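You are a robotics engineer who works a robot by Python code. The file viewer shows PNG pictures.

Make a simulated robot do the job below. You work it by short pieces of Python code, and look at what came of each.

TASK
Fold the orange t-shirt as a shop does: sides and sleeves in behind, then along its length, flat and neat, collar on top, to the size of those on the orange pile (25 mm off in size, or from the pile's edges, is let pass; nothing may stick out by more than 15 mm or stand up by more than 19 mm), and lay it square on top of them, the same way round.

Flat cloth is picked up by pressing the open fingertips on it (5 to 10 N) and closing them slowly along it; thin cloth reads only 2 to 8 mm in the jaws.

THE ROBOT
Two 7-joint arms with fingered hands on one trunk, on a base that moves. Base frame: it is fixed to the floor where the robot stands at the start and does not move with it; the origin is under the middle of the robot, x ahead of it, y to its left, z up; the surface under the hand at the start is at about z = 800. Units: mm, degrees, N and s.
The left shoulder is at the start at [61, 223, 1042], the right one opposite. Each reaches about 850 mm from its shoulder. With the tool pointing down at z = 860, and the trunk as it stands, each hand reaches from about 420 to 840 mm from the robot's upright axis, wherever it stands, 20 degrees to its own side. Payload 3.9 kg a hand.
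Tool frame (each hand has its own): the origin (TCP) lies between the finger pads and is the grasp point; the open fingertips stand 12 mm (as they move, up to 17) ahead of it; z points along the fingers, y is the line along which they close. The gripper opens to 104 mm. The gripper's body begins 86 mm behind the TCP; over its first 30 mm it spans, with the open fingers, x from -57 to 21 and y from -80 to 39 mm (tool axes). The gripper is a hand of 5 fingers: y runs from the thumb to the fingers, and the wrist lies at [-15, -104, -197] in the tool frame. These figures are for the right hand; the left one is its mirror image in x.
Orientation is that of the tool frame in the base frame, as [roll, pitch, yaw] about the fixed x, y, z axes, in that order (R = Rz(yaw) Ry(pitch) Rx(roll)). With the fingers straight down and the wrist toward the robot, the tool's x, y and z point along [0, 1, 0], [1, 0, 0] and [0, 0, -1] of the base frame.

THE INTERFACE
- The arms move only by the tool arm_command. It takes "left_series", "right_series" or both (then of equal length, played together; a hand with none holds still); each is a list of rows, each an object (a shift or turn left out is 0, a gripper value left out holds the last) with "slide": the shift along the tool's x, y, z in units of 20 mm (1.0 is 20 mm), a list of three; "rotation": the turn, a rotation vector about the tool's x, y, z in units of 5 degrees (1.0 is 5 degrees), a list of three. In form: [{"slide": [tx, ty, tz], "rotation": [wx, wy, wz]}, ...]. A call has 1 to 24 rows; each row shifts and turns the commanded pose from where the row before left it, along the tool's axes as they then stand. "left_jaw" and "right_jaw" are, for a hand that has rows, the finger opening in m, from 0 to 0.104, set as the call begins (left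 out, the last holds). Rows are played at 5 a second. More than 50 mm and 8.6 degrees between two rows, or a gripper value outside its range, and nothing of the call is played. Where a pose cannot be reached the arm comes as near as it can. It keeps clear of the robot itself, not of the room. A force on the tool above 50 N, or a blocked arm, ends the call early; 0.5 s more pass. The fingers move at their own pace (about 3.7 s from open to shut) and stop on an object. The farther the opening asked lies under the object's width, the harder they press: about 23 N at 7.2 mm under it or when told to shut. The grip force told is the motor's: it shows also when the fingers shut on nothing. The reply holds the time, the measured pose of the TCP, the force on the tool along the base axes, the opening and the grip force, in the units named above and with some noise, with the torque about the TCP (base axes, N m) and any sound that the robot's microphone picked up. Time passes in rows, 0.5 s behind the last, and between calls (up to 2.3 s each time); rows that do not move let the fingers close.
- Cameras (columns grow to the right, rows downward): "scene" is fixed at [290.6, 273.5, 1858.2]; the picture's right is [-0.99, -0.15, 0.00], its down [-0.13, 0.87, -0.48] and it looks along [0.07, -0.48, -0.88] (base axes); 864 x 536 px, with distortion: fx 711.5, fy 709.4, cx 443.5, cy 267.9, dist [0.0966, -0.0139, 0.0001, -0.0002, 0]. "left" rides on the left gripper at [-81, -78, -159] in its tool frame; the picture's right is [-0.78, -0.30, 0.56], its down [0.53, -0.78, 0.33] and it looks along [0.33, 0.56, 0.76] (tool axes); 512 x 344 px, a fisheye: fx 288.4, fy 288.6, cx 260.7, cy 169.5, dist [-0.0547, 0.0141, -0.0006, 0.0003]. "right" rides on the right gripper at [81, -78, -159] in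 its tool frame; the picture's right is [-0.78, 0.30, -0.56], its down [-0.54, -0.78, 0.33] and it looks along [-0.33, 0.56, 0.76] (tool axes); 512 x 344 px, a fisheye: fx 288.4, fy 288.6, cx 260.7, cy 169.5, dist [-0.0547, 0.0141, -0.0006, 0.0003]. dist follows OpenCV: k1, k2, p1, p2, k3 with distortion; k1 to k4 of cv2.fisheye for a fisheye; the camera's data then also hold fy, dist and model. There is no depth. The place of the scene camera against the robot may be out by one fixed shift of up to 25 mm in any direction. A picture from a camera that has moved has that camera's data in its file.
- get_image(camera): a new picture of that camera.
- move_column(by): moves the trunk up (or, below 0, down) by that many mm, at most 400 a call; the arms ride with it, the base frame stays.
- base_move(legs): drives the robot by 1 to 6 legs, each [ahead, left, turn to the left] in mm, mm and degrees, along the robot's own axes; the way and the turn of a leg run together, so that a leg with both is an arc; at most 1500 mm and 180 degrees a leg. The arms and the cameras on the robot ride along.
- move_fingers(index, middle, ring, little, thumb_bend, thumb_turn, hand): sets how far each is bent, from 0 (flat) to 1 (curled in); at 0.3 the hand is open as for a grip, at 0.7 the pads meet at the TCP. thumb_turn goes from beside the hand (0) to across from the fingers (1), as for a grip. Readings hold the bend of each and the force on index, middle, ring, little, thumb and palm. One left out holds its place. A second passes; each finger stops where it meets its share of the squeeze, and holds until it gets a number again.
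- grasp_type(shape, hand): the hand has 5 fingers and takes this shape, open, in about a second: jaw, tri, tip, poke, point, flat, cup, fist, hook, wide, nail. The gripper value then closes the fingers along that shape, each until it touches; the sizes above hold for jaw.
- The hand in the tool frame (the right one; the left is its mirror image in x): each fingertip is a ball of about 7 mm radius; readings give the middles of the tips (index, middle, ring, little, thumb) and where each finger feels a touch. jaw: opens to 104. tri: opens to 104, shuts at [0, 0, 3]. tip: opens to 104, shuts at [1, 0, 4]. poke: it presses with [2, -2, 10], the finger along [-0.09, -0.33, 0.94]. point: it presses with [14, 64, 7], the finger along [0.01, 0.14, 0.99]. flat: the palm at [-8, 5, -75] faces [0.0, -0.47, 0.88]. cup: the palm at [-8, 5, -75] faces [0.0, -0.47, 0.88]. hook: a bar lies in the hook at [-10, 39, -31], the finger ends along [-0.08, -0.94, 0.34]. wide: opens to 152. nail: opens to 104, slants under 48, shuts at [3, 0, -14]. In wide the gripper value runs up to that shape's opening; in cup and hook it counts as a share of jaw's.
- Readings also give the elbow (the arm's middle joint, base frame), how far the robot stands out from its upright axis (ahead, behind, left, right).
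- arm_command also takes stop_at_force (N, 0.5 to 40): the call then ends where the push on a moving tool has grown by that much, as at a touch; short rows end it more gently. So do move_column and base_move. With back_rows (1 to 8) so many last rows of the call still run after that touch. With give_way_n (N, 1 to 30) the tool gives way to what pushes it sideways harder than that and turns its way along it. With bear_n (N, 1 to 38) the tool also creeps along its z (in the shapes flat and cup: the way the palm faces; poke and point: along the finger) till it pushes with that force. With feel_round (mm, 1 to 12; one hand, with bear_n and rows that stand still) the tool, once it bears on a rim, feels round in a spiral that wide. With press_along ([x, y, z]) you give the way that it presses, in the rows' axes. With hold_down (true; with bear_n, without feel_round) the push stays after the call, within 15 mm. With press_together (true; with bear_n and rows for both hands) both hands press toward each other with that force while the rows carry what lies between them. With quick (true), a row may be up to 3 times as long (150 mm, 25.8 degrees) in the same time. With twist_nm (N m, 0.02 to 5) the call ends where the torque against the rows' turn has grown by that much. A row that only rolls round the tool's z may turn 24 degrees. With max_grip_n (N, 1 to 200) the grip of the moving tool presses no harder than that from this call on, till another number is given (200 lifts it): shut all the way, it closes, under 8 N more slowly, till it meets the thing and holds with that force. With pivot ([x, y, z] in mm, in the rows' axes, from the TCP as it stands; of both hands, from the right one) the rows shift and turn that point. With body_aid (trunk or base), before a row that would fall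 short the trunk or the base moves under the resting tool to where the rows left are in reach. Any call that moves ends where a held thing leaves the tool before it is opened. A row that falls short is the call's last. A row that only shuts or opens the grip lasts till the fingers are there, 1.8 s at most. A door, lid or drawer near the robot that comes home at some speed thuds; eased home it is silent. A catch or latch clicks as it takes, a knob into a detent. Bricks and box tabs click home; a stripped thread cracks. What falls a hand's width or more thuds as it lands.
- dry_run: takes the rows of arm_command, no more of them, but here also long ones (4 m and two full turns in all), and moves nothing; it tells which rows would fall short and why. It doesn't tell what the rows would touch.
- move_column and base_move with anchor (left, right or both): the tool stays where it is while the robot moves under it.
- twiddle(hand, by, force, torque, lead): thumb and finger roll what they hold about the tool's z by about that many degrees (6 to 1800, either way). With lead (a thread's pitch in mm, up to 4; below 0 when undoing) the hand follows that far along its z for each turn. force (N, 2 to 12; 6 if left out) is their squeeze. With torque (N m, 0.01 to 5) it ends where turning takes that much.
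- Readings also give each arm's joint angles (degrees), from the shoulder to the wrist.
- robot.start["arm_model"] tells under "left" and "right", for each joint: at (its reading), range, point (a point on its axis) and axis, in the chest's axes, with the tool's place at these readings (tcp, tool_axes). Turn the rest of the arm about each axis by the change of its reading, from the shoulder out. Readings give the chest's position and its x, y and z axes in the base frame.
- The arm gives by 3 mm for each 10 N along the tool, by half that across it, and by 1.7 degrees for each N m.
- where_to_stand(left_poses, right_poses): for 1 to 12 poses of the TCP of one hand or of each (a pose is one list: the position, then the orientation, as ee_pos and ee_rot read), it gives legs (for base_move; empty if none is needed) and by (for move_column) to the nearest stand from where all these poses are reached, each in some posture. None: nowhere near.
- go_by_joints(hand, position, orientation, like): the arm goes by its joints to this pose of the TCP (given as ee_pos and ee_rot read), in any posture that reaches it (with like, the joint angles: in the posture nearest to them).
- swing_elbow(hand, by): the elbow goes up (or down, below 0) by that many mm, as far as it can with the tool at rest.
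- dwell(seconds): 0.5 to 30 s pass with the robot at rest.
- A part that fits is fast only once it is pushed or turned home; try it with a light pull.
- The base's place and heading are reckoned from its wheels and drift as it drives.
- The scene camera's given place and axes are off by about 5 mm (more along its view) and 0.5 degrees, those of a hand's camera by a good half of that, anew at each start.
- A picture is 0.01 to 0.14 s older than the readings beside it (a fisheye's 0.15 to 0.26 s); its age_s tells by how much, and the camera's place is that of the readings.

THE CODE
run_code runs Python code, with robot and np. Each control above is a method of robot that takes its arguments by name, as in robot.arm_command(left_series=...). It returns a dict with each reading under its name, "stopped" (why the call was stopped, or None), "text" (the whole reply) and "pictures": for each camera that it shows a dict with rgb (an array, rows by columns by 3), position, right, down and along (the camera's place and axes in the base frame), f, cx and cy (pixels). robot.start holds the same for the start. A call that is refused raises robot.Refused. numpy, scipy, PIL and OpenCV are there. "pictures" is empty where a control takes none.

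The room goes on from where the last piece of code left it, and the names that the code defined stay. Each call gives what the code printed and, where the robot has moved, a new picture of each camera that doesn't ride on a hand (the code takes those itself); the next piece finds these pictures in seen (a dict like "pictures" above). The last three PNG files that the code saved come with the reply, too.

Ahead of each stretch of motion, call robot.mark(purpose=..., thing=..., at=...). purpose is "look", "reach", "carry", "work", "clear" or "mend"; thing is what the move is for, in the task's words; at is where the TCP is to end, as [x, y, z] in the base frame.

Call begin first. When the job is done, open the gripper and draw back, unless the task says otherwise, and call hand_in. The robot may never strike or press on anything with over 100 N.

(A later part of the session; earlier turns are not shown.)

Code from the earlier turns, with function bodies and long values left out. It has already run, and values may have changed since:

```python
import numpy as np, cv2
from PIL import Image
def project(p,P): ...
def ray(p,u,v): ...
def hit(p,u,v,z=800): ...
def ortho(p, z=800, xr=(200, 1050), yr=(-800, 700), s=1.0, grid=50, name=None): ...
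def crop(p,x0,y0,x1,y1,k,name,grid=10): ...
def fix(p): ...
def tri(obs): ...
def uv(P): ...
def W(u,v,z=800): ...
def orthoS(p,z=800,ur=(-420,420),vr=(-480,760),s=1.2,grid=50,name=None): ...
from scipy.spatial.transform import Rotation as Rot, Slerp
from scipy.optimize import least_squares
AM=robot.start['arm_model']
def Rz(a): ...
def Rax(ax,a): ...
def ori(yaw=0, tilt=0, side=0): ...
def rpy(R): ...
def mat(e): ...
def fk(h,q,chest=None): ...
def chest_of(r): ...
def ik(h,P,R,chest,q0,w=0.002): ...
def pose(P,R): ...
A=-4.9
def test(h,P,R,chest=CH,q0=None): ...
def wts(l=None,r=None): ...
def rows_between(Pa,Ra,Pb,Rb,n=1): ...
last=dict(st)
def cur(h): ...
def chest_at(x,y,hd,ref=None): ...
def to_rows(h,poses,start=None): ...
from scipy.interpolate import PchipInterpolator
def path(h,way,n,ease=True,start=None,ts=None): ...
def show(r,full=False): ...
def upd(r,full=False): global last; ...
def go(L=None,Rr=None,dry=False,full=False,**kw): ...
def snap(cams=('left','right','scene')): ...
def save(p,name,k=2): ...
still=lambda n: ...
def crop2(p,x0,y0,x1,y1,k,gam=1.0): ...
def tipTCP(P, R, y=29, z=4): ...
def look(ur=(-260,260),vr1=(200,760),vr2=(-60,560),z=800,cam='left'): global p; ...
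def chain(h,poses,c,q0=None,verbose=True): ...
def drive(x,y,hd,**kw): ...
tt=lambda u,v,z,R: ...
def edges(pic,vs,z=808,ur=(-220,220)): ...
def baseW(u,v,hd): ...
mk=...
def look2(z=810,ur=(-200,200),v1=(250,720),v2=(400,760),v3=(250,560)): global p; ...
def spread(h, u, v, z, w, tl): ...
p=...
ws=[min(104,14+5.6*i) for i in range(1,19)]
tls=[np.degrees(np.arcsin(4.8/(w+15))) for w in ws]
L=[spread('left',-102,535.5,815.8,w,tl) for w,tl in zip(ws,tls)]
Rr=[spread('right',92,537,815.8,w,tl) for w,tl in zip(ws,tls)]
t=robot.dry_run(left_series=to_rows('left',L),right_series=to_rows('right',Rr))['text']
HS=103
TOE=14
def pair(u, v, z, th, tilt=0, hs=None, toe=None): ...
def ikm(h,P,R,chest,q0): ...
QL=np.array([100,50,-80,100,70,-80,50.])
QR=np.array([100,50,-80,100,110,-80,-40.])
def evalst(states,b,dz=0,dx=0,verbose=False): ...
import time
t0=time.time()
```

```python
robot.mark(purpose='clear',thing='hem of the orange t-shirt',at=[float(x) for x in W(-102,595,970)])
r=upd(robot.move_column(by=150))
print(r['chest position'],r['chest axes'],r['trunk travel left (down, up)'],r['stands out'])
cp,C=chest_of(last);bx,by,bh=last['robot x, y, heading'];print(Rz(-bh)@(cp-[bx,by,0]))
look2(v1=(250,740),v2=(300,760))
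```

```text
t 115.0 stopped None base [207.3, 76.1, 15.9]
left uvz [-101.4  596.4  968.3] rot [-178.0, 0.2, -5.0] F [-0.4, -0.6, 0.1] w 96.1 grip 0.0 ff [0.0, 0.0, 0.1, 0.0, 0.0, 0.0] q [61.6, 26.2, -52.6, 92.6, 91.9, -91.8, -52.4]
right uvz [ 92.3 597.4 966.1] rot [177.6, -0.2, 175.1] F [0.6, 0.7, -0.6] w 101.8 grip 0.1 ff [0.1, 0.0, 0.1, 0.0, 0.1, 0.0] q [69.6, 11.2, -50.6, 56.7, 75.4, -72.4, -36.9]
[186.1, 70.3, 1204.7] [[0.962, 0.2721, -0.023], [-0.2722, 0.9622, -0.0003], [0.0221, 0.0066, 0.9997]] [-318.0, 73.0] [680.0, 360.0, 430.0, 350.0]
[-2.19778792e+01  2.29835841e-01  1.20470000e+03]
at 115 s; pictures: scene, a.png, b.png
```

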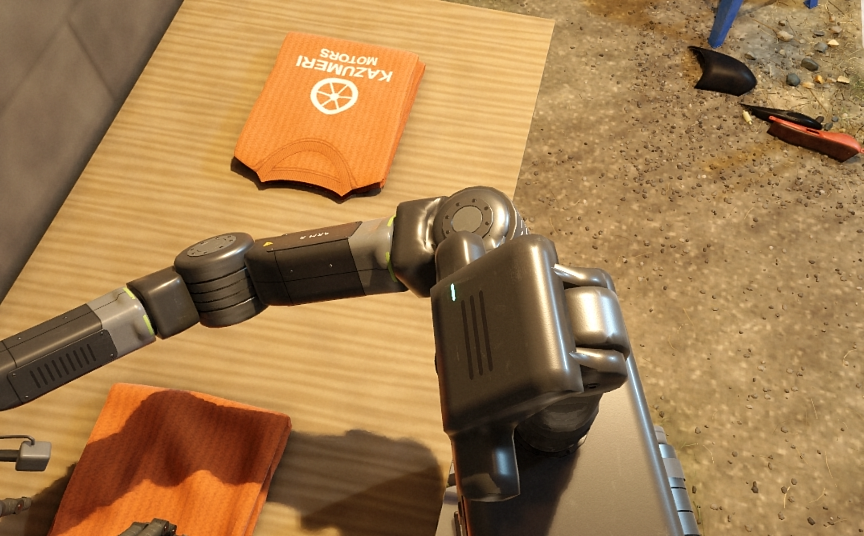

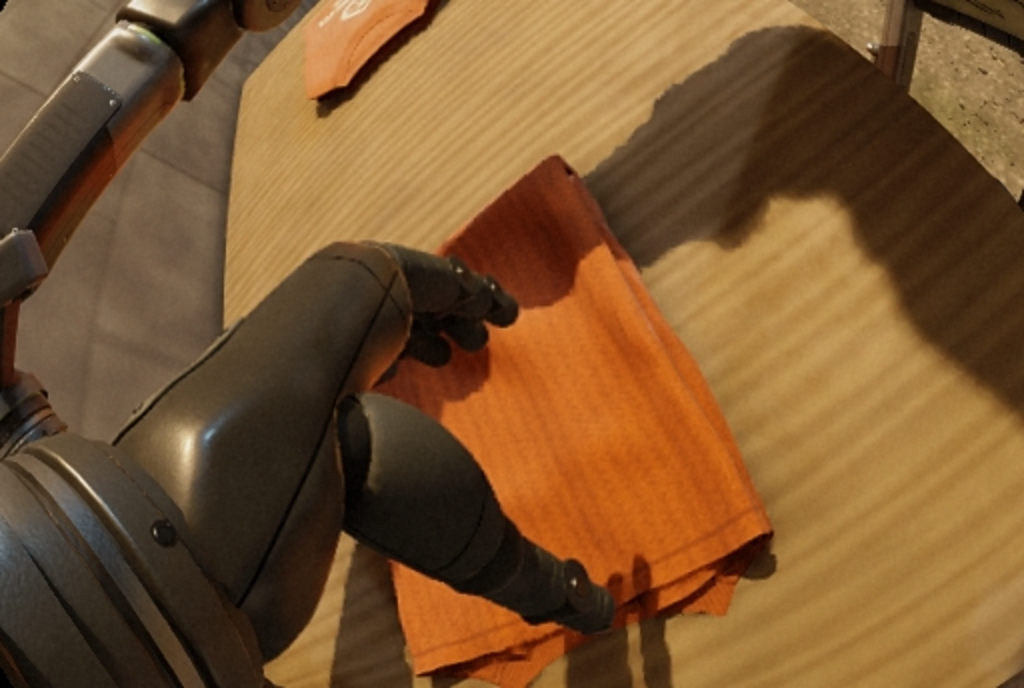

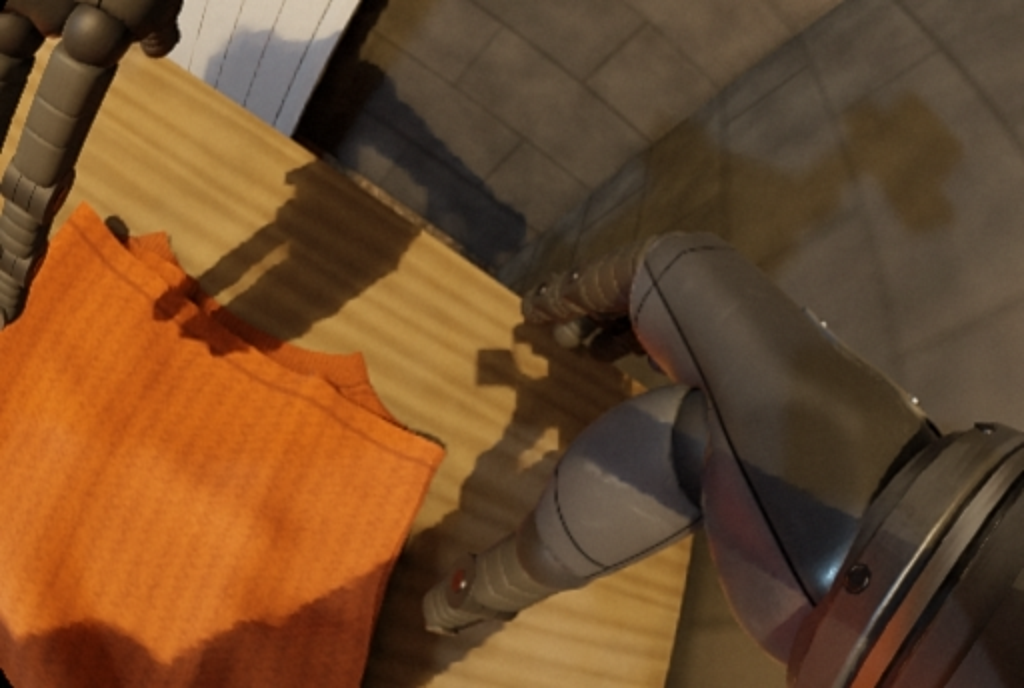

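```python
Image.fromarray(np.hstack([orthoS(p['left'],z=812,ur=(-200,200),vr=(280,740),s=2),orthoS(p['scene'],z=815,ur=(-200,200),vr=(280,580),s=2)])).save('c2.png')
Image.fromarray(crop2(p['scene'],40,370,310,536,6,0.7)).save('b2.png')
for name,S_ in (('pick',[(0,360,818,90,5)]),('lifted',[(0,340,1175,90,0)]),('hang',[(-12,-10,1175,-90,-5)]),('mid',[(-12,-170,1050,-90,-15)]),('end',[(-12,-375,860,-90,-25)])):
    sg=1 if S_[0][3]>0 else -1;v0=S_[0][1]
    print(name,{hd:[evalst(S_,(-470,v0-sg*d,sg*hd)) for d in (100,175,250,325,400)] for hd in (30,40,50)})
```

```text
pick {30: [4, 15, 17, -20, -56], 40: [0, 7, 17, 12, -28], 50: [-23, 1, 10, 18, -2]}
lifted {30: [10, 20, 17, -20, -53], 40: [2, 12, 20, 11, -28], 50: [-17, 4, 13, 20, -3]}
hang {30: [14, 20, 16, -23, -57], 40: [7, 17, 20, 6, -32], 50: [-2, 8, 16, 20, -7]}
mid {30: [20, 20, 15, -26, -62], 40: [12, 20, 21, 0, -37], 50: [3, 13, 21, 26, -11]}
end {30: [22, 25, -15, -50, -88], 40: [18, 27, 19, -24, -62], 50: [8, 17, 24, 5, -36]}
at 115 s; pictures: c2.png, b2.png
```

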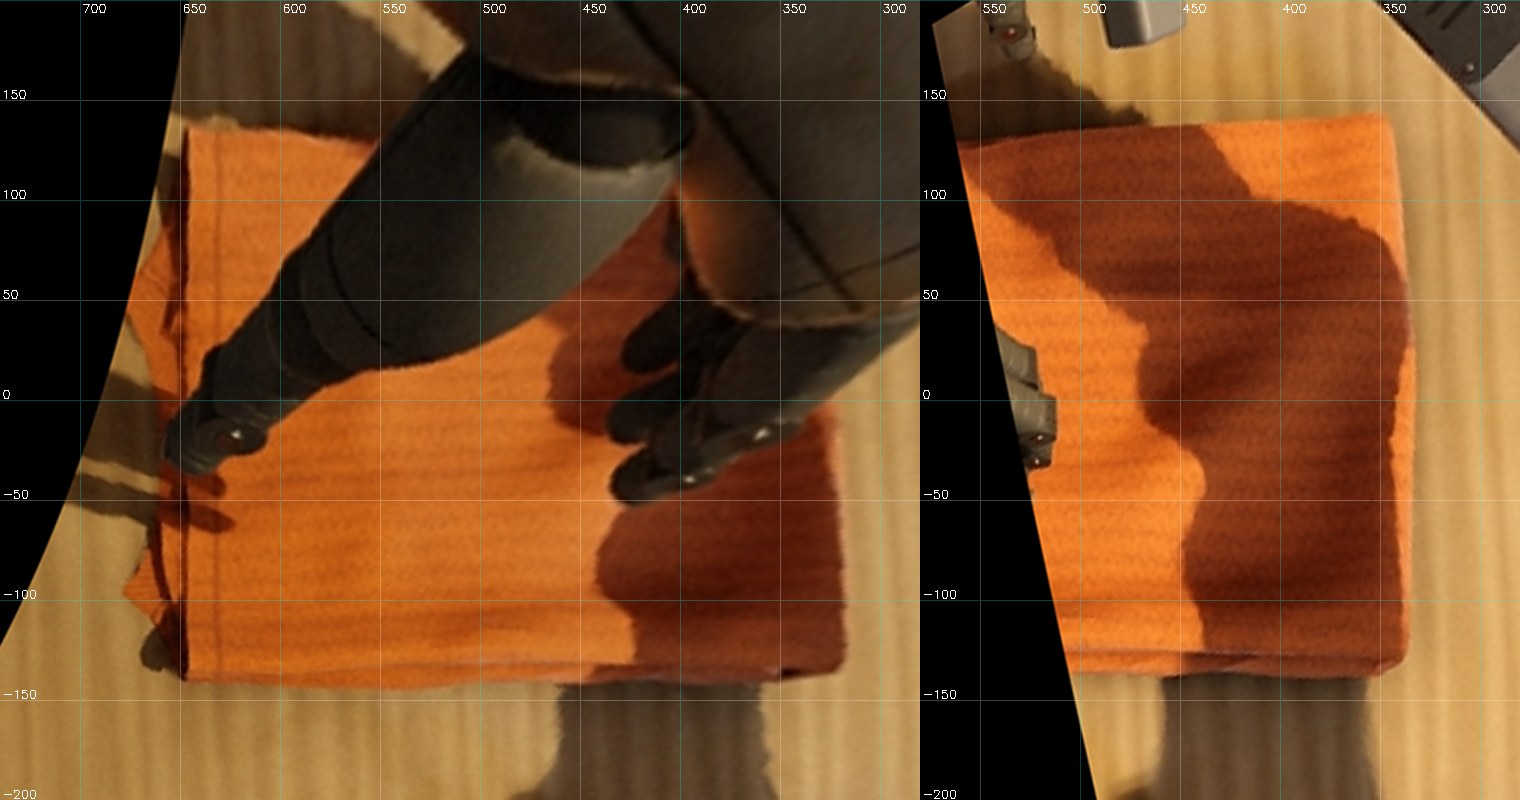

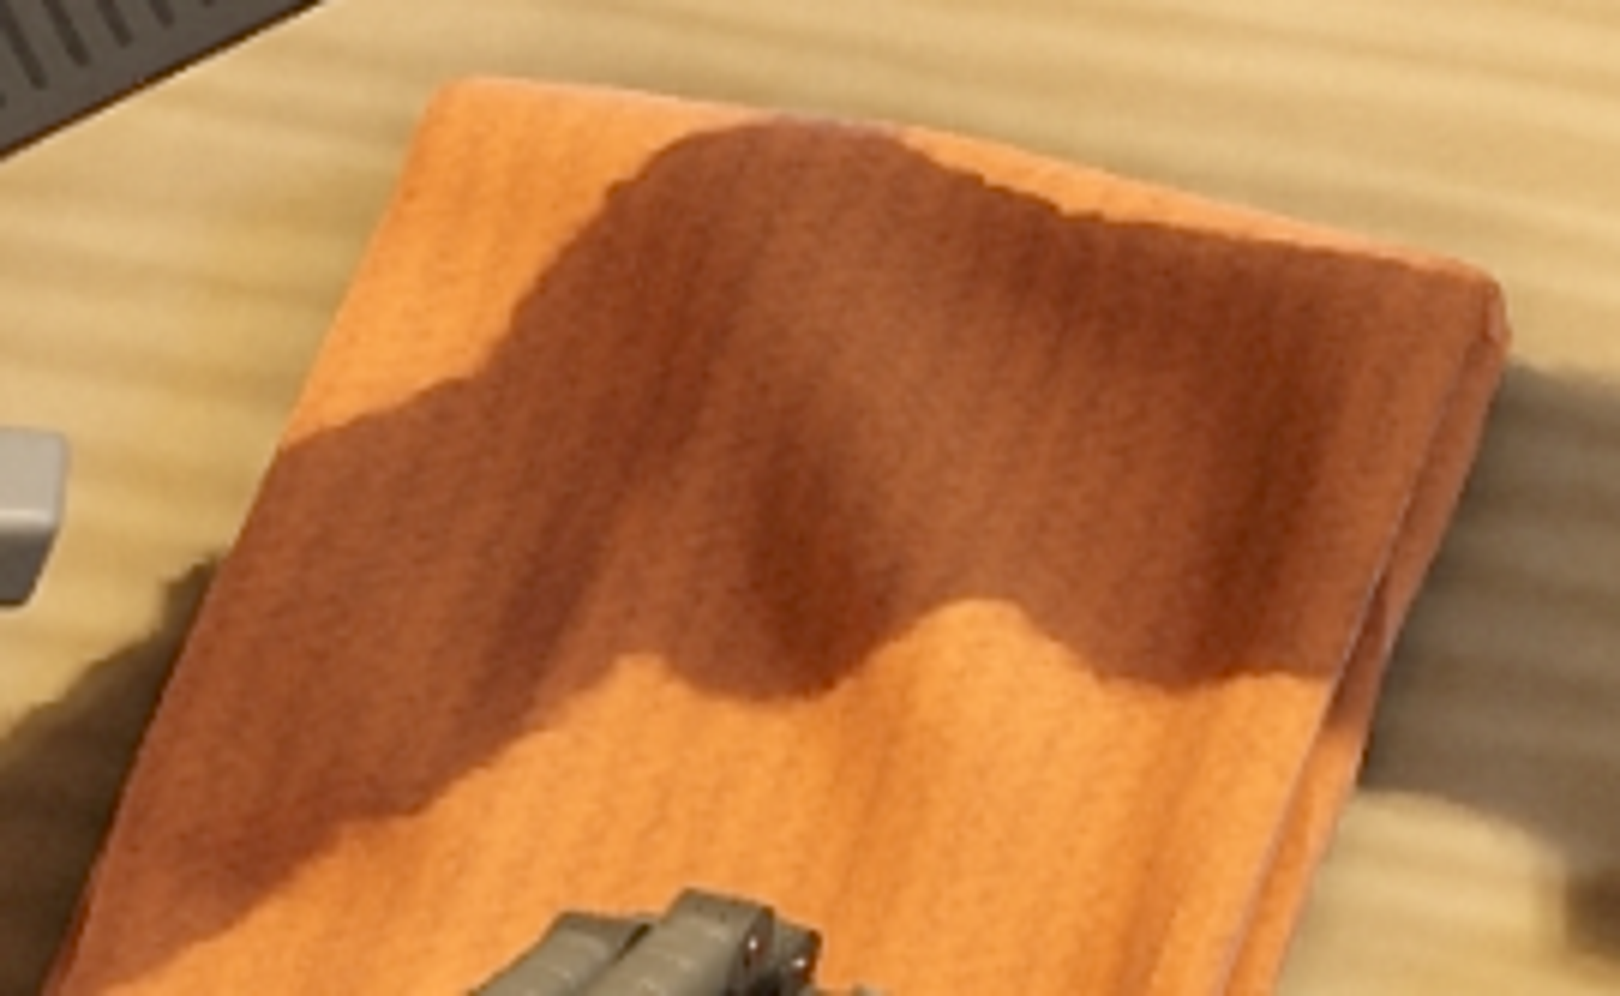

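```python
robot.mark(purpose='reach',thing='folded end of the orange t-shirt',at=[float(x) for x in W(-103,350,865)])
r=drive(*baseW(-468,100,40))
l,r_=pair(0,349,868,90,7)
Pl,Rl=cur('left');Pr,Rr0=cur('right')
yl=np.degrees(np.arctan2(Rl[1,1],Rl[0,1]))
L=path('left',[((Pl+l[0])/2+[-20,0,25],ori((yl+A+76)/2)),l],22)
Rr=path('right',[r_],22)
t=robot.dry_run(left_series=to_rows('left',L),right_series=to_rows('right',Rr))['text'];print(t)
print(max(np.linalg.norm(x['rotation']) for x in to_rows('left',L))*5)
```

```text
t 118.0 stopped None base [188.8, -214.5, 34.9]
left uvz [-179.9  420.5  969. ] rot [-177.9, 0.1, 14.2] F [-0.6, -0.1, 0.2] w 96.1 grip 0.0 ff [0.0, 0.1, 0.0, 0.0, 0.1, 0.1] q [61.6, 26.2, -52.7, 92.7, 91.9, -91.8, -52.3]
right uvz [  3.1 485.1 967. ] rot [177.6, -0.1, -165.7] F [0.3, 0.4, -0.4] w 101.8 grip 0.0 ff [0.0, 0.0, 0.0, 0.0, 0.0, 0.0] q [69.7, 11.3, -50.6, 56.9, 75.4, -72.4, -36.9]
every row is in reach
left fingertips at the last pose, as now bent (base frame): [[603.0, 51.0, 873.0], [587.0, 56.0, 871.0], [571.0, 61.0, 876.0], [556.0, 59.0, 894.0], [559.0, -59.0, 859.0]]
right fingertips at the last pose, as now bent (base frame): [[768.0, 37.0, 872.0], [785.0, 40.0, 871.0], [801.0, 42.0, 876.0], [817.0, 40.0, 895.0], [793.0, -78.0, 859.0]]
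9.562346082839335
at 118 s; pictures: scene
```

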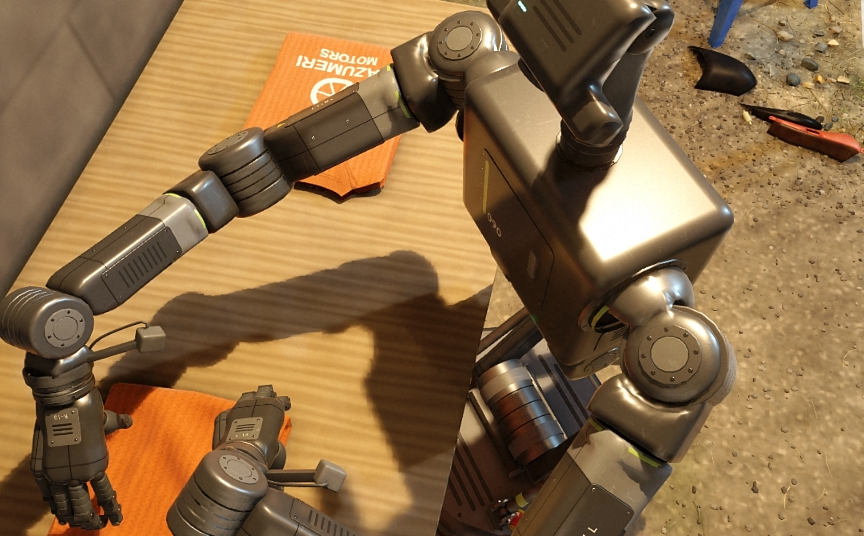

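```python
L=path('left',[((Pl+l[0])/2+[-20,0,25],ori((yl+A+76)/2)),l],24,ease=False)
Rr=path('right',[r_],24)
print(max(np.linalg.norm(x['rotation']) for x in to_rows('left',L))*5)
r=go(L,Rr,left_jaw=0.034,right_jaw=0.034,full=True)
look2(z=815,v1=(250,740),v2=(250,740))
```

```text
6.94972654988896
t 125.9 stopped None base [188.8, -214.5, 34.9]
left uvz [-103.1  347.7  867.7] rot [173.3, -1.7, 161.1] F [-0.5, -0.1, 0.3] w 33.4 grip 0.1 ff [0.0, 0.0, 0.0, 0.1, 0.0, 0.0] q [33.7, -12.7, -55.6, 87.1, -26.5, -115.1, 77.7]
   tips [[-6.2, 23.3, 5.0], [11.1, 23.8, 5.3], [28.3, 24.0, 0.3], [42.9, 27.0, -11.8], [0.6, -25.3, 2.9]]
right uvz [103.3 348.5 868.3] rot [173.2, 1.5, -171.1] F [-0.2, 0.4, -0.5] w 34.6 grip 0.1 ff [0.0, 0.1, 0.0, 0.0, 0.0, 0.0] q [53.2, 29.5, -41.8, 63.0, 81.6, -65.6, -53.1]
   tips [[5.5, 24.4, 4.6], [-10.9, 24.4, 3.5], [-26.3, 25.2, 0.6], [-43.7, 27.8, -12.3], [0.1, -25.1, 2.7]]
at 126 s; pictures: scene, a.png, b.png
```

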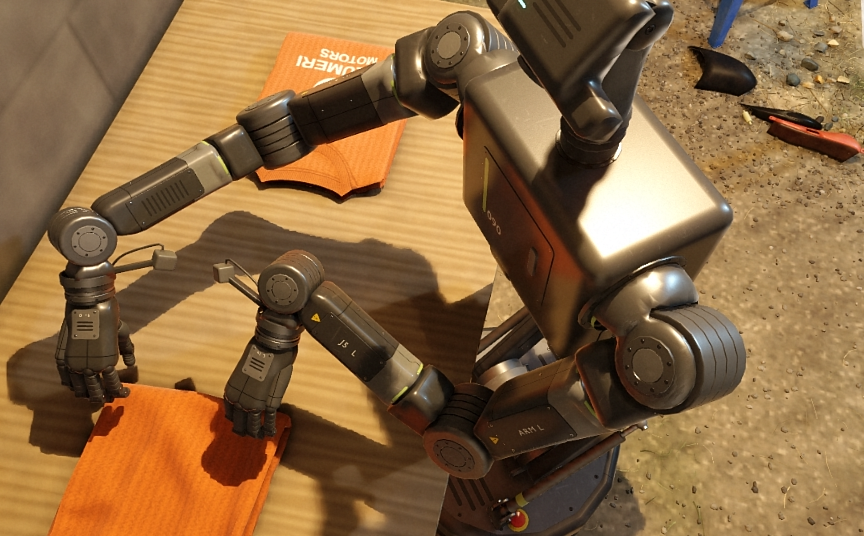

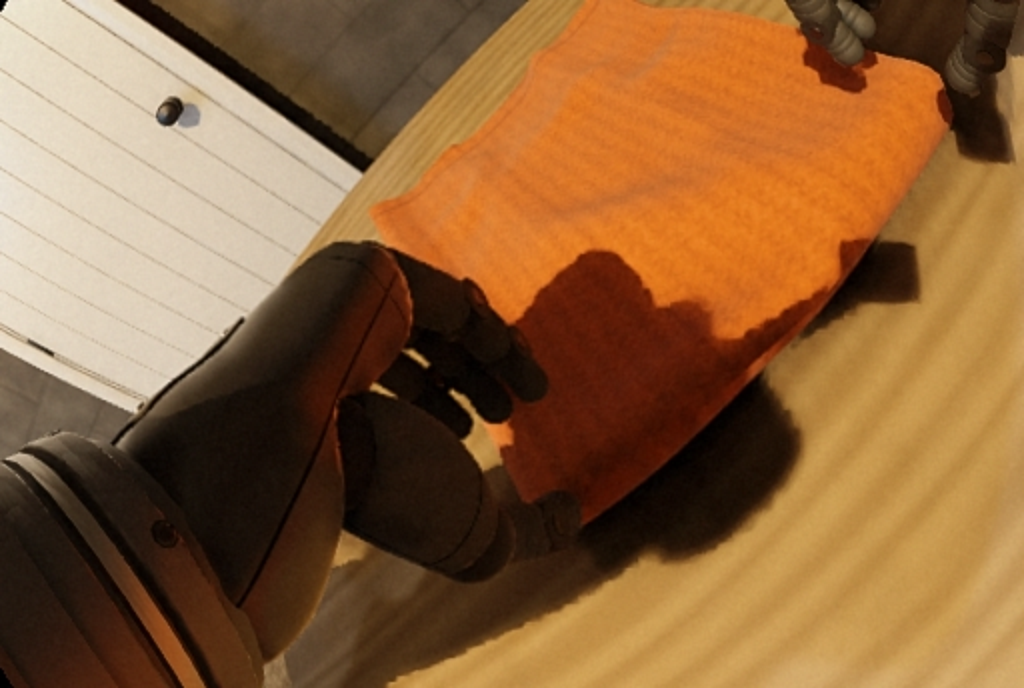

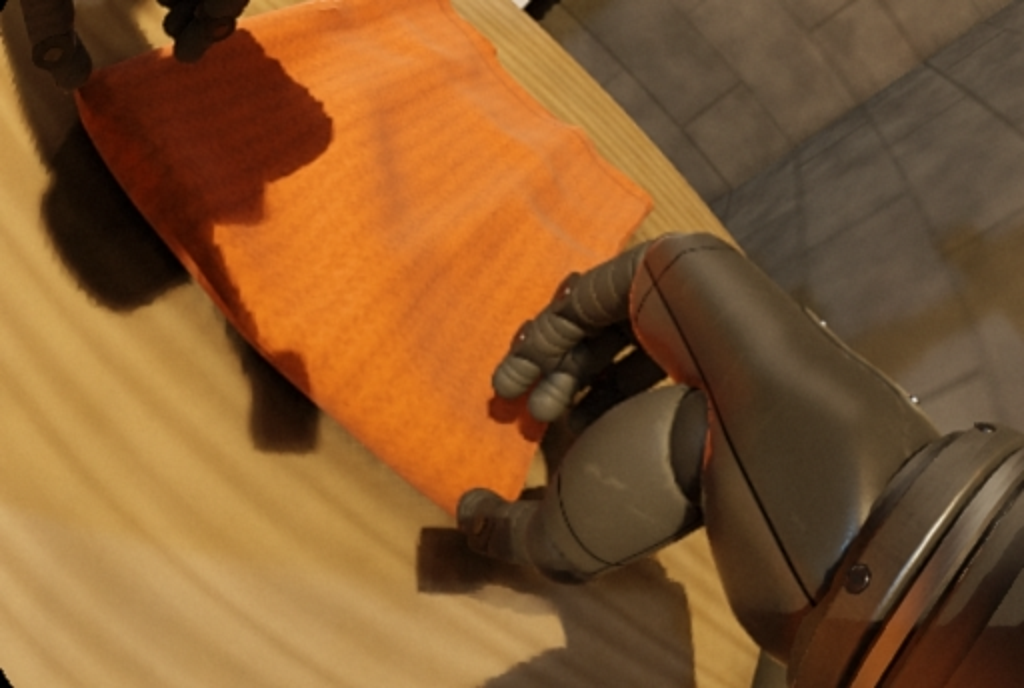

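```python
Image.fromarray(np.hstack([orthoS(p['left'],z=815,ur=(-180,180),vr=(280,480),s=2.5),orthoS(p['right'],z=815,ur=(-180,180),vr=(280,480),s=2.5),orthoS(p['scene'],z=815,ur=(-180,180),vr=(280,480),s=2.5)])).save('c.png')
print(last['left_elbow'],last['right_elbow'],last['chest position'])
def ike(h,P,R,chest,q0,ez):
    def f(q):
        p_,r_,pts=fk(h,q,chest)
        return np.r_[p_-P,Rot.from_matrix(r_@R.T).as_rotvec()*200,0.3*(pts[3][2]-ez)]
    s=least_squares(f,np.array(q0,float),max_nfev=60);return s.x,np.linalg.norm(s.fun)
c=chest_of(last)
for h in('left','right'):
    q=last[h+'_joint angles']
    for ez in range(950,1300,50):
        q,e=ike(h,*cur(h),c,q,ez);print(h,ez,q.round(),round(e,1))
```

```text
[274.0, 9.0, 945.0] [614.0, -372.0, 1037.0] [173.9, -227.9, 1205.0]
left 950 [  36.  -11.  -58.   87.  -22. -116.   81.] 0.0
left 1000 [  51.   -5.  -75.   87.    4. -119.  100.] 0.0
left 1050 [  63.   -3.  -87.   87.   23. -116.  114.] 0.0
left 1100 [  73.   -3.  -98.   87.   38. -110.  124.] 0.0
left 1150 [  83.   -6. -109.   87.   51. -103.  132.] 0.0
left 1200 [  92.  -10. -119.   87.   63.  -93.  138.] 0.0
left 1250 [ 102.  -17. -131.   87.   75.  -81.  143.] 0.0
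right 950 [ 44.   6.   6.  64.  41. -89. -66.] 9.6
right 1000 [ 49.  -7.  30.  62.  17. -96. -79.] 0.0
right 1050 [ 60. -18.  59.  62. -11. -97. -96.] 0.0
right 1100 [  71.  -22.   82.   62.  -31.  -93. -107.] 0.0
right 1150 [  82.  -21.  104.   62.  -48.  -86. -115.] 0.0
right 1200 [  92.  -17.  126.   62.  -66.  -76. -122.] 0.0
right 1250 [ 102.   -5.  155.   62.  -91.  -60. -126.] 0.0
at 126 s; pictures: c.png
```

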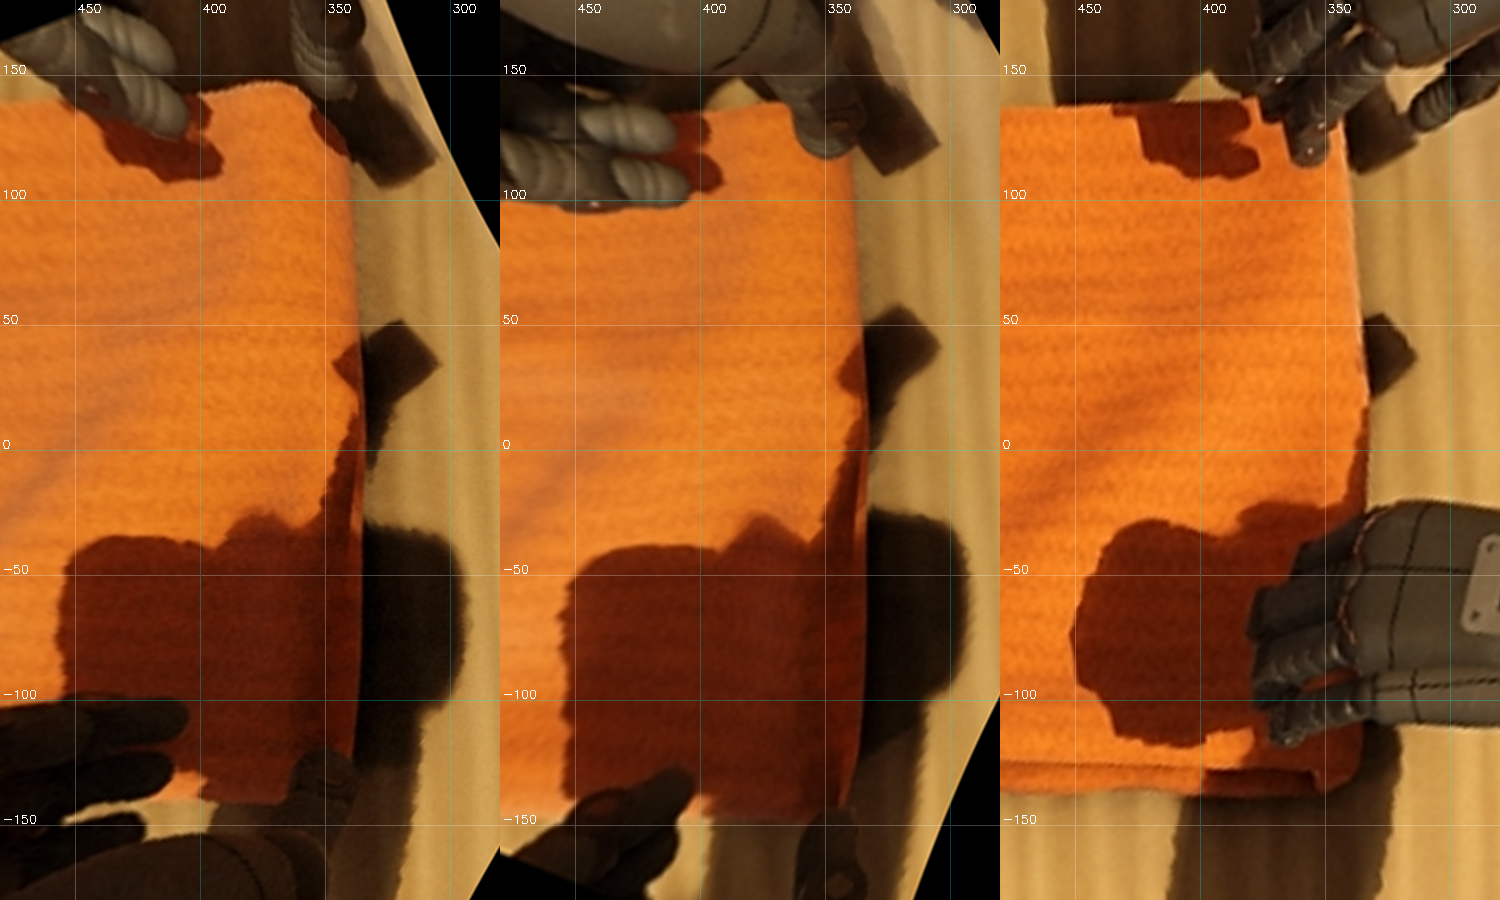

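```python
def pairs(way,n,ease=True,ts=None):
    Wy=np.array(way,float)
    if ts is None:
        d=np.linalg.norm(np.diff(Wy[:,:3],axis=0),axis=1)+2*np.abs(np.diff(Wy[:,3]))+np.abs(np.diff(Wy[:,4]));ts=np.r_[0,np.cumsum(d)]/d.sum()
    s=np.arange(1,n+1)/n
    if ease: s=0.4*s+0.6*(0.5-0.5*np.cos(np.pi*s))
    X=PchipInterpolator(ts,Wy)(np.clip(s,0,1));PP=[pair(*x) for x in X]
    return [a for a,b in PP],[b for a,b in PP]
def rel_to(state,b_from,b_to):
    u,v,z,th,tl=state;d=Rz(b_to[2]-b_from[2])@[u-b_from[0],v-b_from[1],0]
    return (b_to[0]+d[0],b_to[1]+d[1],z,th+b_to[2]-b_from[2],tl)
def bnow(): b=last['robot x, y, heading'];x=uv([b[0],b[1],0]);return (x[0],x[1],b[2]-A)
BA=(-468,95,-33);HANG=(-12,-15,1180,-90,-5)
H0=rel_to(HANG,BA,bnow());print(np.round(H0),bnow())
L1,R1=pairs([(0,349,868,90,7),(0,350,818,90,7)],1,False)
L2,R2=pairs([(0,362,818,90,7),(0,360,1000,90,3),(-10,360,1180,90,0)],8,False)
L3,R3=pairs([(-10,360,1180,90,0),(-110,440,1180,40,0),H0],14,False)
print(robot.dry_run(left_series=to_rows('left',L1+L2+L3),right_series=to_rows('right',R1+R2+R3))['text'])
for z,tl in ((845,0),(845,7),(818,7)):
    l,r_=pair(0,349,z,90,tl);q=last['left_joint angles']
    print(z,tl,[round(ike('left',*l,c,q,ez)[0][5]) for ez in range(925,1200,25)])
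```

```text
[-233.  507. 1180.  -17.   -5.] (np.float64(-472.8), np.float64(104.0), 39.8)
left hand would fall short: row 3, 4, 5, 6, 7, 8, 9, 10, 11, 12, 13, 14, 15, 16, 17, 18, 19, 20, 21, 22, 23 (row 3: the arm would meet the robot's body; short by 28.0 mm and 1.0 degrees; another posture of the arm reaches the last pose; with body_aid the robot looks for a place from which the rows are in reach)
right hand would fall short: row 19, 21, 22, 23 (row 19: the arm would meet the other arm; short by 10.0 mm and 3.0 degrees; another posture of the arm reaches the last pose; with body_aid the robot looks for a place from which the rows are in reach)
left fingertips at the last pose, as now bent (base frame): [[516.0, 243.0, 1175.0], [526.0, 257.0, 1174.0], [536.0, 270.0, 1178.0], [548.0, 280.0, 1189.0], [480.0, 277.0, 1180.0]]
right fingertips at the last pose, as now bent (base frame): [[446.0, 73.0, 1173.0], [444.0, 56.0, 1173.0], [443.0, 40.0, 1176.0], [444.0, 24.0, 1188.0], [397.0, 74.0, 1178.0]]
845 0 [-105, -113, -114, -113, -111, -109, -106, -102, -98, -94, -90]
845 7 [-103, -114, -116, -116, -114, -112, -110, -106, -103, -99, -94]
818 7 [-104, -111, -112, -112, -110, -108, -105, -102, -98, -93, -88]
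at 126 s; pictures: scene
```

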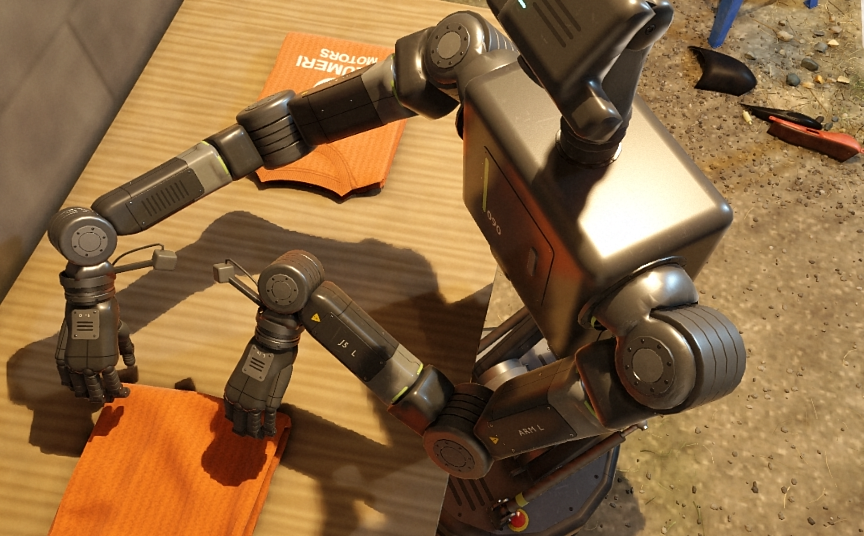

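```python
def pairv(u,vl,vr,z,th,tl):
    return pair(u,vl,z,th,tl)[0],pair(u,vr,z,th,tl)[1]
l,r_=pairv(0,348,352,827,90,5)
robot.mark(purpose='reach',thing='folded end of the orange t-shirt',at=[float(x) for x in l[0]])
r=go(path('left',[l],4),path('right',[r_],4))
r=upd(robot.swing_elbow(hand='left',by=260));print(r['left_elbow'],r['text'][:200])
L1,R1=pairs([(0,349,827,90,7),(0,350,818,90,7)],1,False)
print(robot.dry_run(left_series=to_rows('left',L1+L2+L3),right_series=to_rows('right',R1+R2+R3))['text'])
```

```text
t 127.2 stopped None base [188.8, -214.5, 34.9]
left uvz [-102.2  348.5  827.7] rot [174.8, -1.2, 161.0] F [-0.8, 0.1, 0.3] w 33.4 grip 0.0 ff [0.0, 0.0, 0.0, 0.1, 0.1, 0.1] q [35.1, -9.2, -60.4, 83.6, -18.6, -111.3, 85.9]
right uvz [102.6 352.3 826.6] rot [174.7, 1.2, -171.0] F [0.3, 0.1, -0.2] w 34.6 grip 0.0 ff [0.0, 0.0, 0.1, 0.0, 0.0, 0.1] q [52.0, 26.5, -42.8, 56.8, 80.8, -63.1, -57.3]
t 129.5 stopped None base [188.8, -214.5, 34.9]
left uvz [-102.7  348.5  827.7] rot [175.2, -1.2, 161.1] F [-0.3, 0.0, 0.3] w 33.4 grip 0.2 ff [0.1, 0.1, 0.1, 0.0, 0.1, 0.1] q [93.3, -14.1, -128.8, 83.7, 67.6, -83.1, 142.4]
right uvz [103.  352.3 827. ] rot [175.2, 1.1, -171.0] F [0.1, 0.4, -0.4] w 34.6 grip 0.0 ff [0.0, 0.1, 0.0, 0.0, 0.1, 0.1] q [52.3, 26.4, -43.1, 56.7, 80.5, -63.4, -56.9]
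[388.0, 81.0, 1204.0] t: 129.5
left_ee_pos: [578.4, -2.5, 827.7]
left_ee_rot: [175.2, -1.2, 161.1]
left_ft_force: [-0.3, 0.0, 0.3]
left_torque: [-0.01, -0.04, -0.03]
left_width: 33.4
left_finger_force: 0.2
left_shape: jaw

every row is in reach
left fingertips at the last pose, as now bent (base frame): [[515.0, 242.0, 1174.0], [525.0, 256.0, 1174.0], [535.0, 270.0, 1177.0], [548.0, 280.0, 1189.0], [479.0, 276.0, 1179.0]]
right fingertips at the last pose, as now bent (base frame): [[446.0, 72.0, 1172.0], [443.0, 55.0, 1172.0], [442.0, 39.0, 1176.0], [443.0, 23.0, 1187.0], [396.0, 73.0, 1177.0]]
at 130 s; pictures: scene
```

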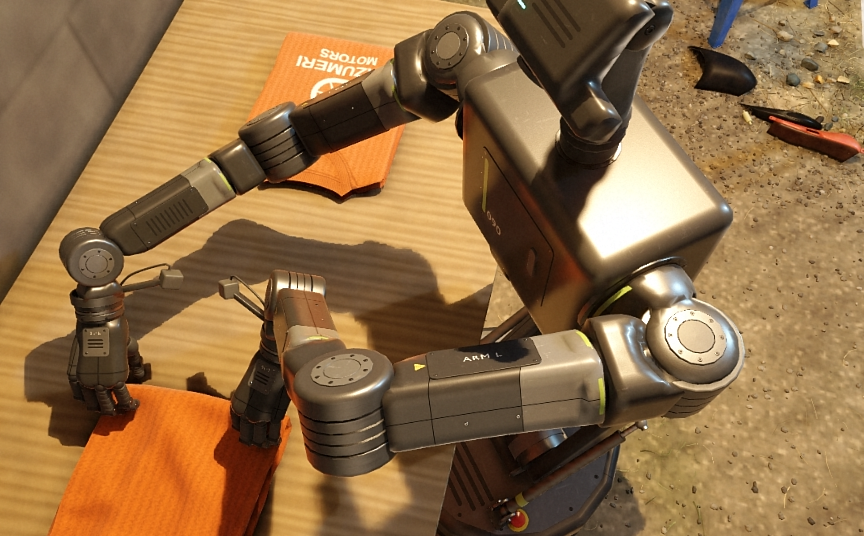

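```python
r=upd(robot.swing_elbow(hand='right',by=150));print(r['right_elbow'])
t=robot.dry_run(left_series=to_rows('left',L1+L2+L3),right_series=to_rows('right',R1+R2+R3))['text'];print(t)
if t.startswith('every row'):
    l,r_=pairv(0,348,352,820,90,8)
    L=path('left',[l],2);Rr=path('right',[r_],2)
    r=go(L+[L[-1]]*6,Rr+[Rr[-1]]*6,bear_n=8,full=True)
    print(r['left_torque'],r['right_torque'])
    p=snap(('left','right'));save(p['left'],'a.png');save(p['right'],'b.png')
```

```text
t 132.0 stopped None base [188.8, -214.5, 34.9]
left uvz [-102.5  348.1  827.5] rot [175.2, -1.3, 161.0] F [-0.6, 0.0, 0.1] w 33.4 grip 0.1 ff [0.1, 0.0, 0.0, 0.1, 0.0, 0.1] q [93.2, -14.0, -128.6, 83.7, 67.5, -83.3, 142.3]
right uvz [103.6 352.6 827.2] rot [175.1, 1.2, -171.1] F [-0.3, 0.1, -0.9] w 34.6 grip 0.0 ff [0.0, 0.0, 0.1, 0.0, 0.0, 0.0] q [88.3, 29.1, -127.7, 56.8, 163.3, -33.5, -81.0]
[656.0, -338.0, 1178.0]
every row is in reach
left fingertips at the last pose, as now bent (base frame): [[514.0, 243.0, 1174.0], [524.0, 256.0, 1174.0], [534.0, 270.0, 1177.0], [546.0, 280.0, 1189.0], [478.0, 276.0, 1179.0]]
right fingertips at the last pose, as now bent (base frame): [[445.0, 72.0, 1173.0], [443.0, 55.0, 1172.0], [442.0, 39.0, 1176.0], [443.0, 23.0, 1187.0], [396.0, 73.0, 1178.0]]
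t 134.1 stopped None base [188.8, -214.5, 34.9]
left uvz [-102.3  348.   816. ] rot [171.8, -1.8, 161.6] F [-0.7, -0.9, 7.7] w 34.6 grip 0.1 ff [0.0, 0.0, 0.1, 0.0, 3.6, 0.1] q [90.9, -16.6, -130.7, 80.6, 66.1, -85.1, 143.3]
   tips [[-5.2, 24.4, 2.5], [11.1, 23.8, 5.3], [28.3, 24.0, 0.3], [42.9, 27.0, -11.8], [0.6, -25.3, 2.9]]
right uvz [103.1 352.5 815.9] rot [171.9, 2.1, -170.8] F [-0.5, -1.4, 7.8] w 33.1 grip 0.1 ff [0.0, 0.1, 0.1, 0.0, 2.4, 0.0] q [83.9, 30.7, -122.3, 55.4, 163.6, -33.4, -86.0]
   tips [[4.9, 23.8, 5.0], [-10.9, 24.4, 3.5], [-26.3, 25.2, 0.6], [-43.7, 27.8, -12.3], [0.1, -25.1, 2.7]]
[-0.03, -0.06, -0.06] [0.04, 0.06, 0.01]
at 134 s; pictures: scene, a.png, b.png
```

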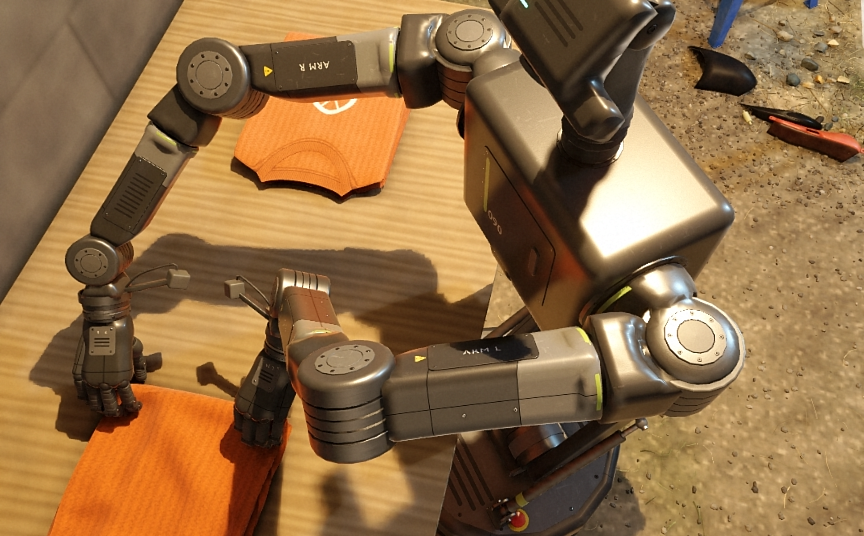

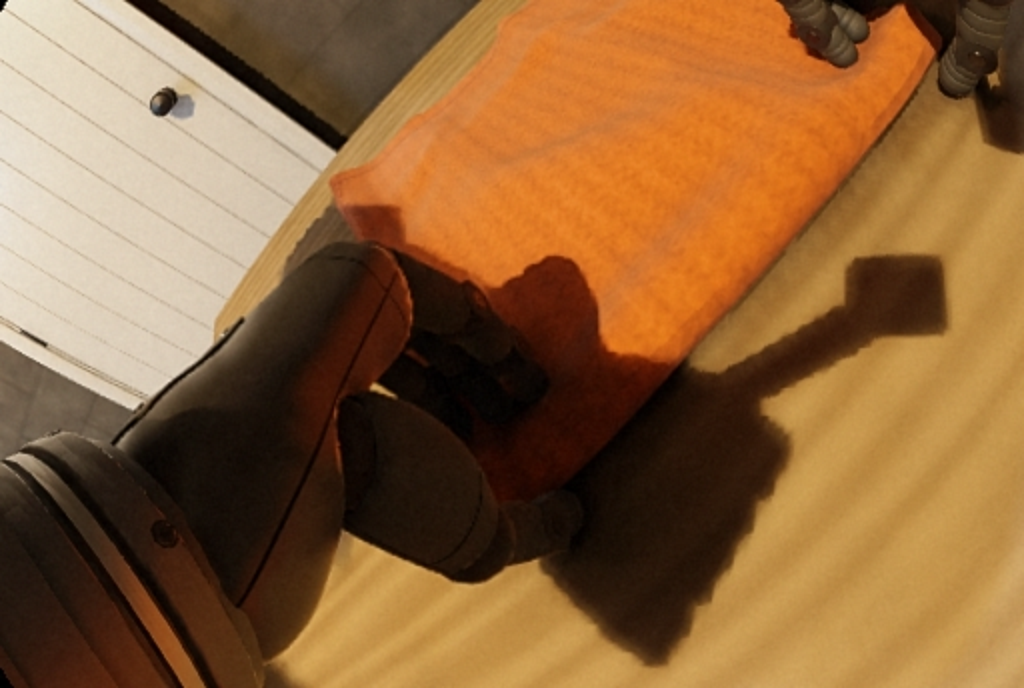

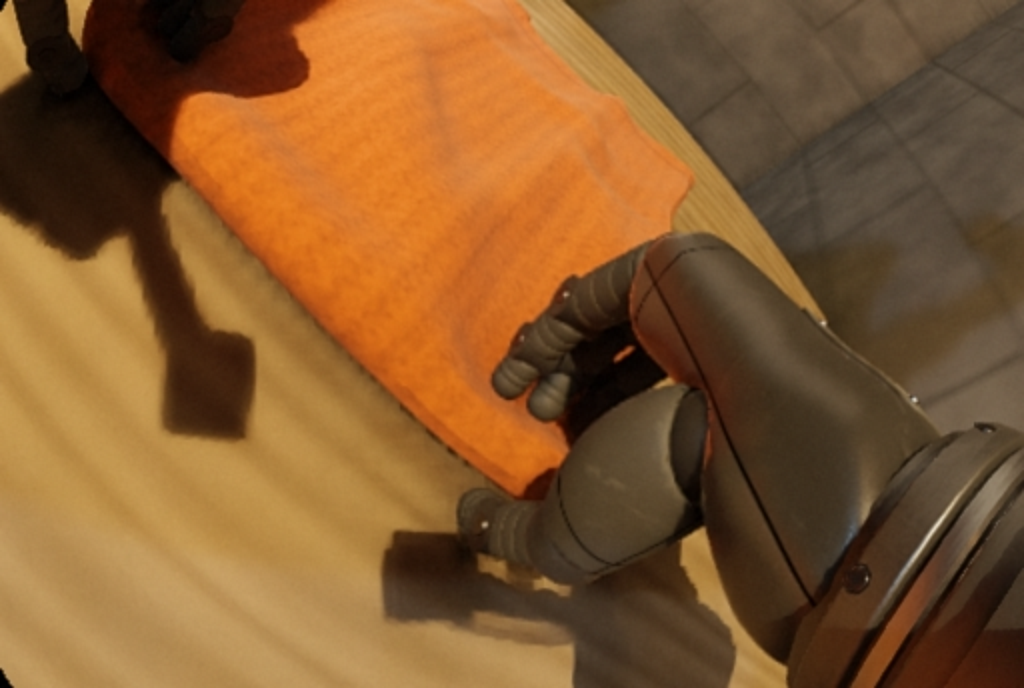

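```python
robot.mark(purpose='work',thing='pinch the folded end of the orange t-shirt',at=[float(x) for x in W(-99,364,818)])
r=upd(robot.arm_command(left_series=mk(2.8,6,4),right_series=mk(2.8,6,4),left_jaw=0.0,right_jaw=0.0,bear_n=8),True)
p0=snap(('left','right'))
GL,GR=uv(last['left_ee_pos']),uv(last['right_ee_pos'])
HS=float((GR[0]-GL[0])/2);print(HS)
robot.mark(purpose='carry',thing='orange t-shirt',at=[float(x) for x in W(-100,372,880)])
l,r_=pairv(0,GL[1]+6,GR[1]+6,880,90,6)
r=go(path('left',[l],6),path('right',[r_],6),full=True)
p=snap()
Image.fromarray(np.hstack([crop2(p0['left'],130,0,512,344,2,.6),crop2(p0['right'],0,0,382,344,2,.6)])).save('a.png')
Image.fromarray(crop2(p['left'],130,0,512,344,3,.6)).save('b.png');Image.fromarray(crop2(p['right'],0,0,382,344,3,.6)).save('c.png')
```

```text
t 136.8 stopped None base [188.8, -214.5, 34.9]
left uvz [-98.8 364.6 817.6] rot [171.9, -1.8, 161.5] F [0.3, -2.4, 6.9] w 1.9 grip 23.9 ff [0.0, 0.0, 0.0, 0.0, 0.0, 0.1] q [91.3, -14.8, -130.8, 80.4, 65.4, -84.0, 141.7]
   tips [[-2.5, 7.6, 4.7], [11.9, 6.1, 3.3], [26.6, 3.1, 1.1], [43.3, 3.9, -11.5], [-2.0, -7.6, 1.7]]
right uvz [ 98.9 370.  818.4] rot [171.9, 2.1, -170.8] F [-1.3, 0.6, 8.0] w 0.0 grip 22.5 ff [0.0, 0.0, 0.0, 0.1, 0.0, 0.0] q [83.7, 28.2, -121.9, 53.4, 163.0, -33.3, -84.3]
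   tips [[5.7, 4.9, 5.3], [-10.7, 4.7, 4.3], [-26.6, 0.6, 0.6], [-42.8, 2.1, -12.6], [2.7, -12.6, 3.1]]
98.85
t 138.7 stopped None base [188.8, -214.5, 34.9]
left uvz [-98.9 371.6 876.5] rot [174.2, -1.6, 161.3] F [-0.4, -0.9, -0.4] w 0.0 grip 23.2 ff [0.0, 0.0, 0.1, 0.1, 0.0, 0.0] q [89.7, -4.6, -114.2, 87.6, 58.1, -96.0, 133.5]
   tips [[-7.0, 8.9, 6.3], [11.9, 6.4, 2.9], [28.3, -0.1, -0.2], [42.8, 1.3, -11.5], [-3.7, -7.2, 3.4]]
right uvz [ 99.  375.1 875.5] rot [174.6, 1.4, -170.7] F [-0.3, 0.8, -0.9] w 0.0 grip 23.0 ff [0.1, 0.0, 0.0, 0.0, 0.0, 0.1] q [88.8, 31.0, -115.8, 59.2, 144.4, -37.3, -66.2]
   tips [[5.9, 4.1, 5.1], [-11.5, 5.4, 5.7], [-26.6, 0.6, 0.6], [-42.8, 2.1, -12.6], [3.2, -12.4, 4.2]]
at 139 s; pictures: scene, a.png, b.png, c.png
```

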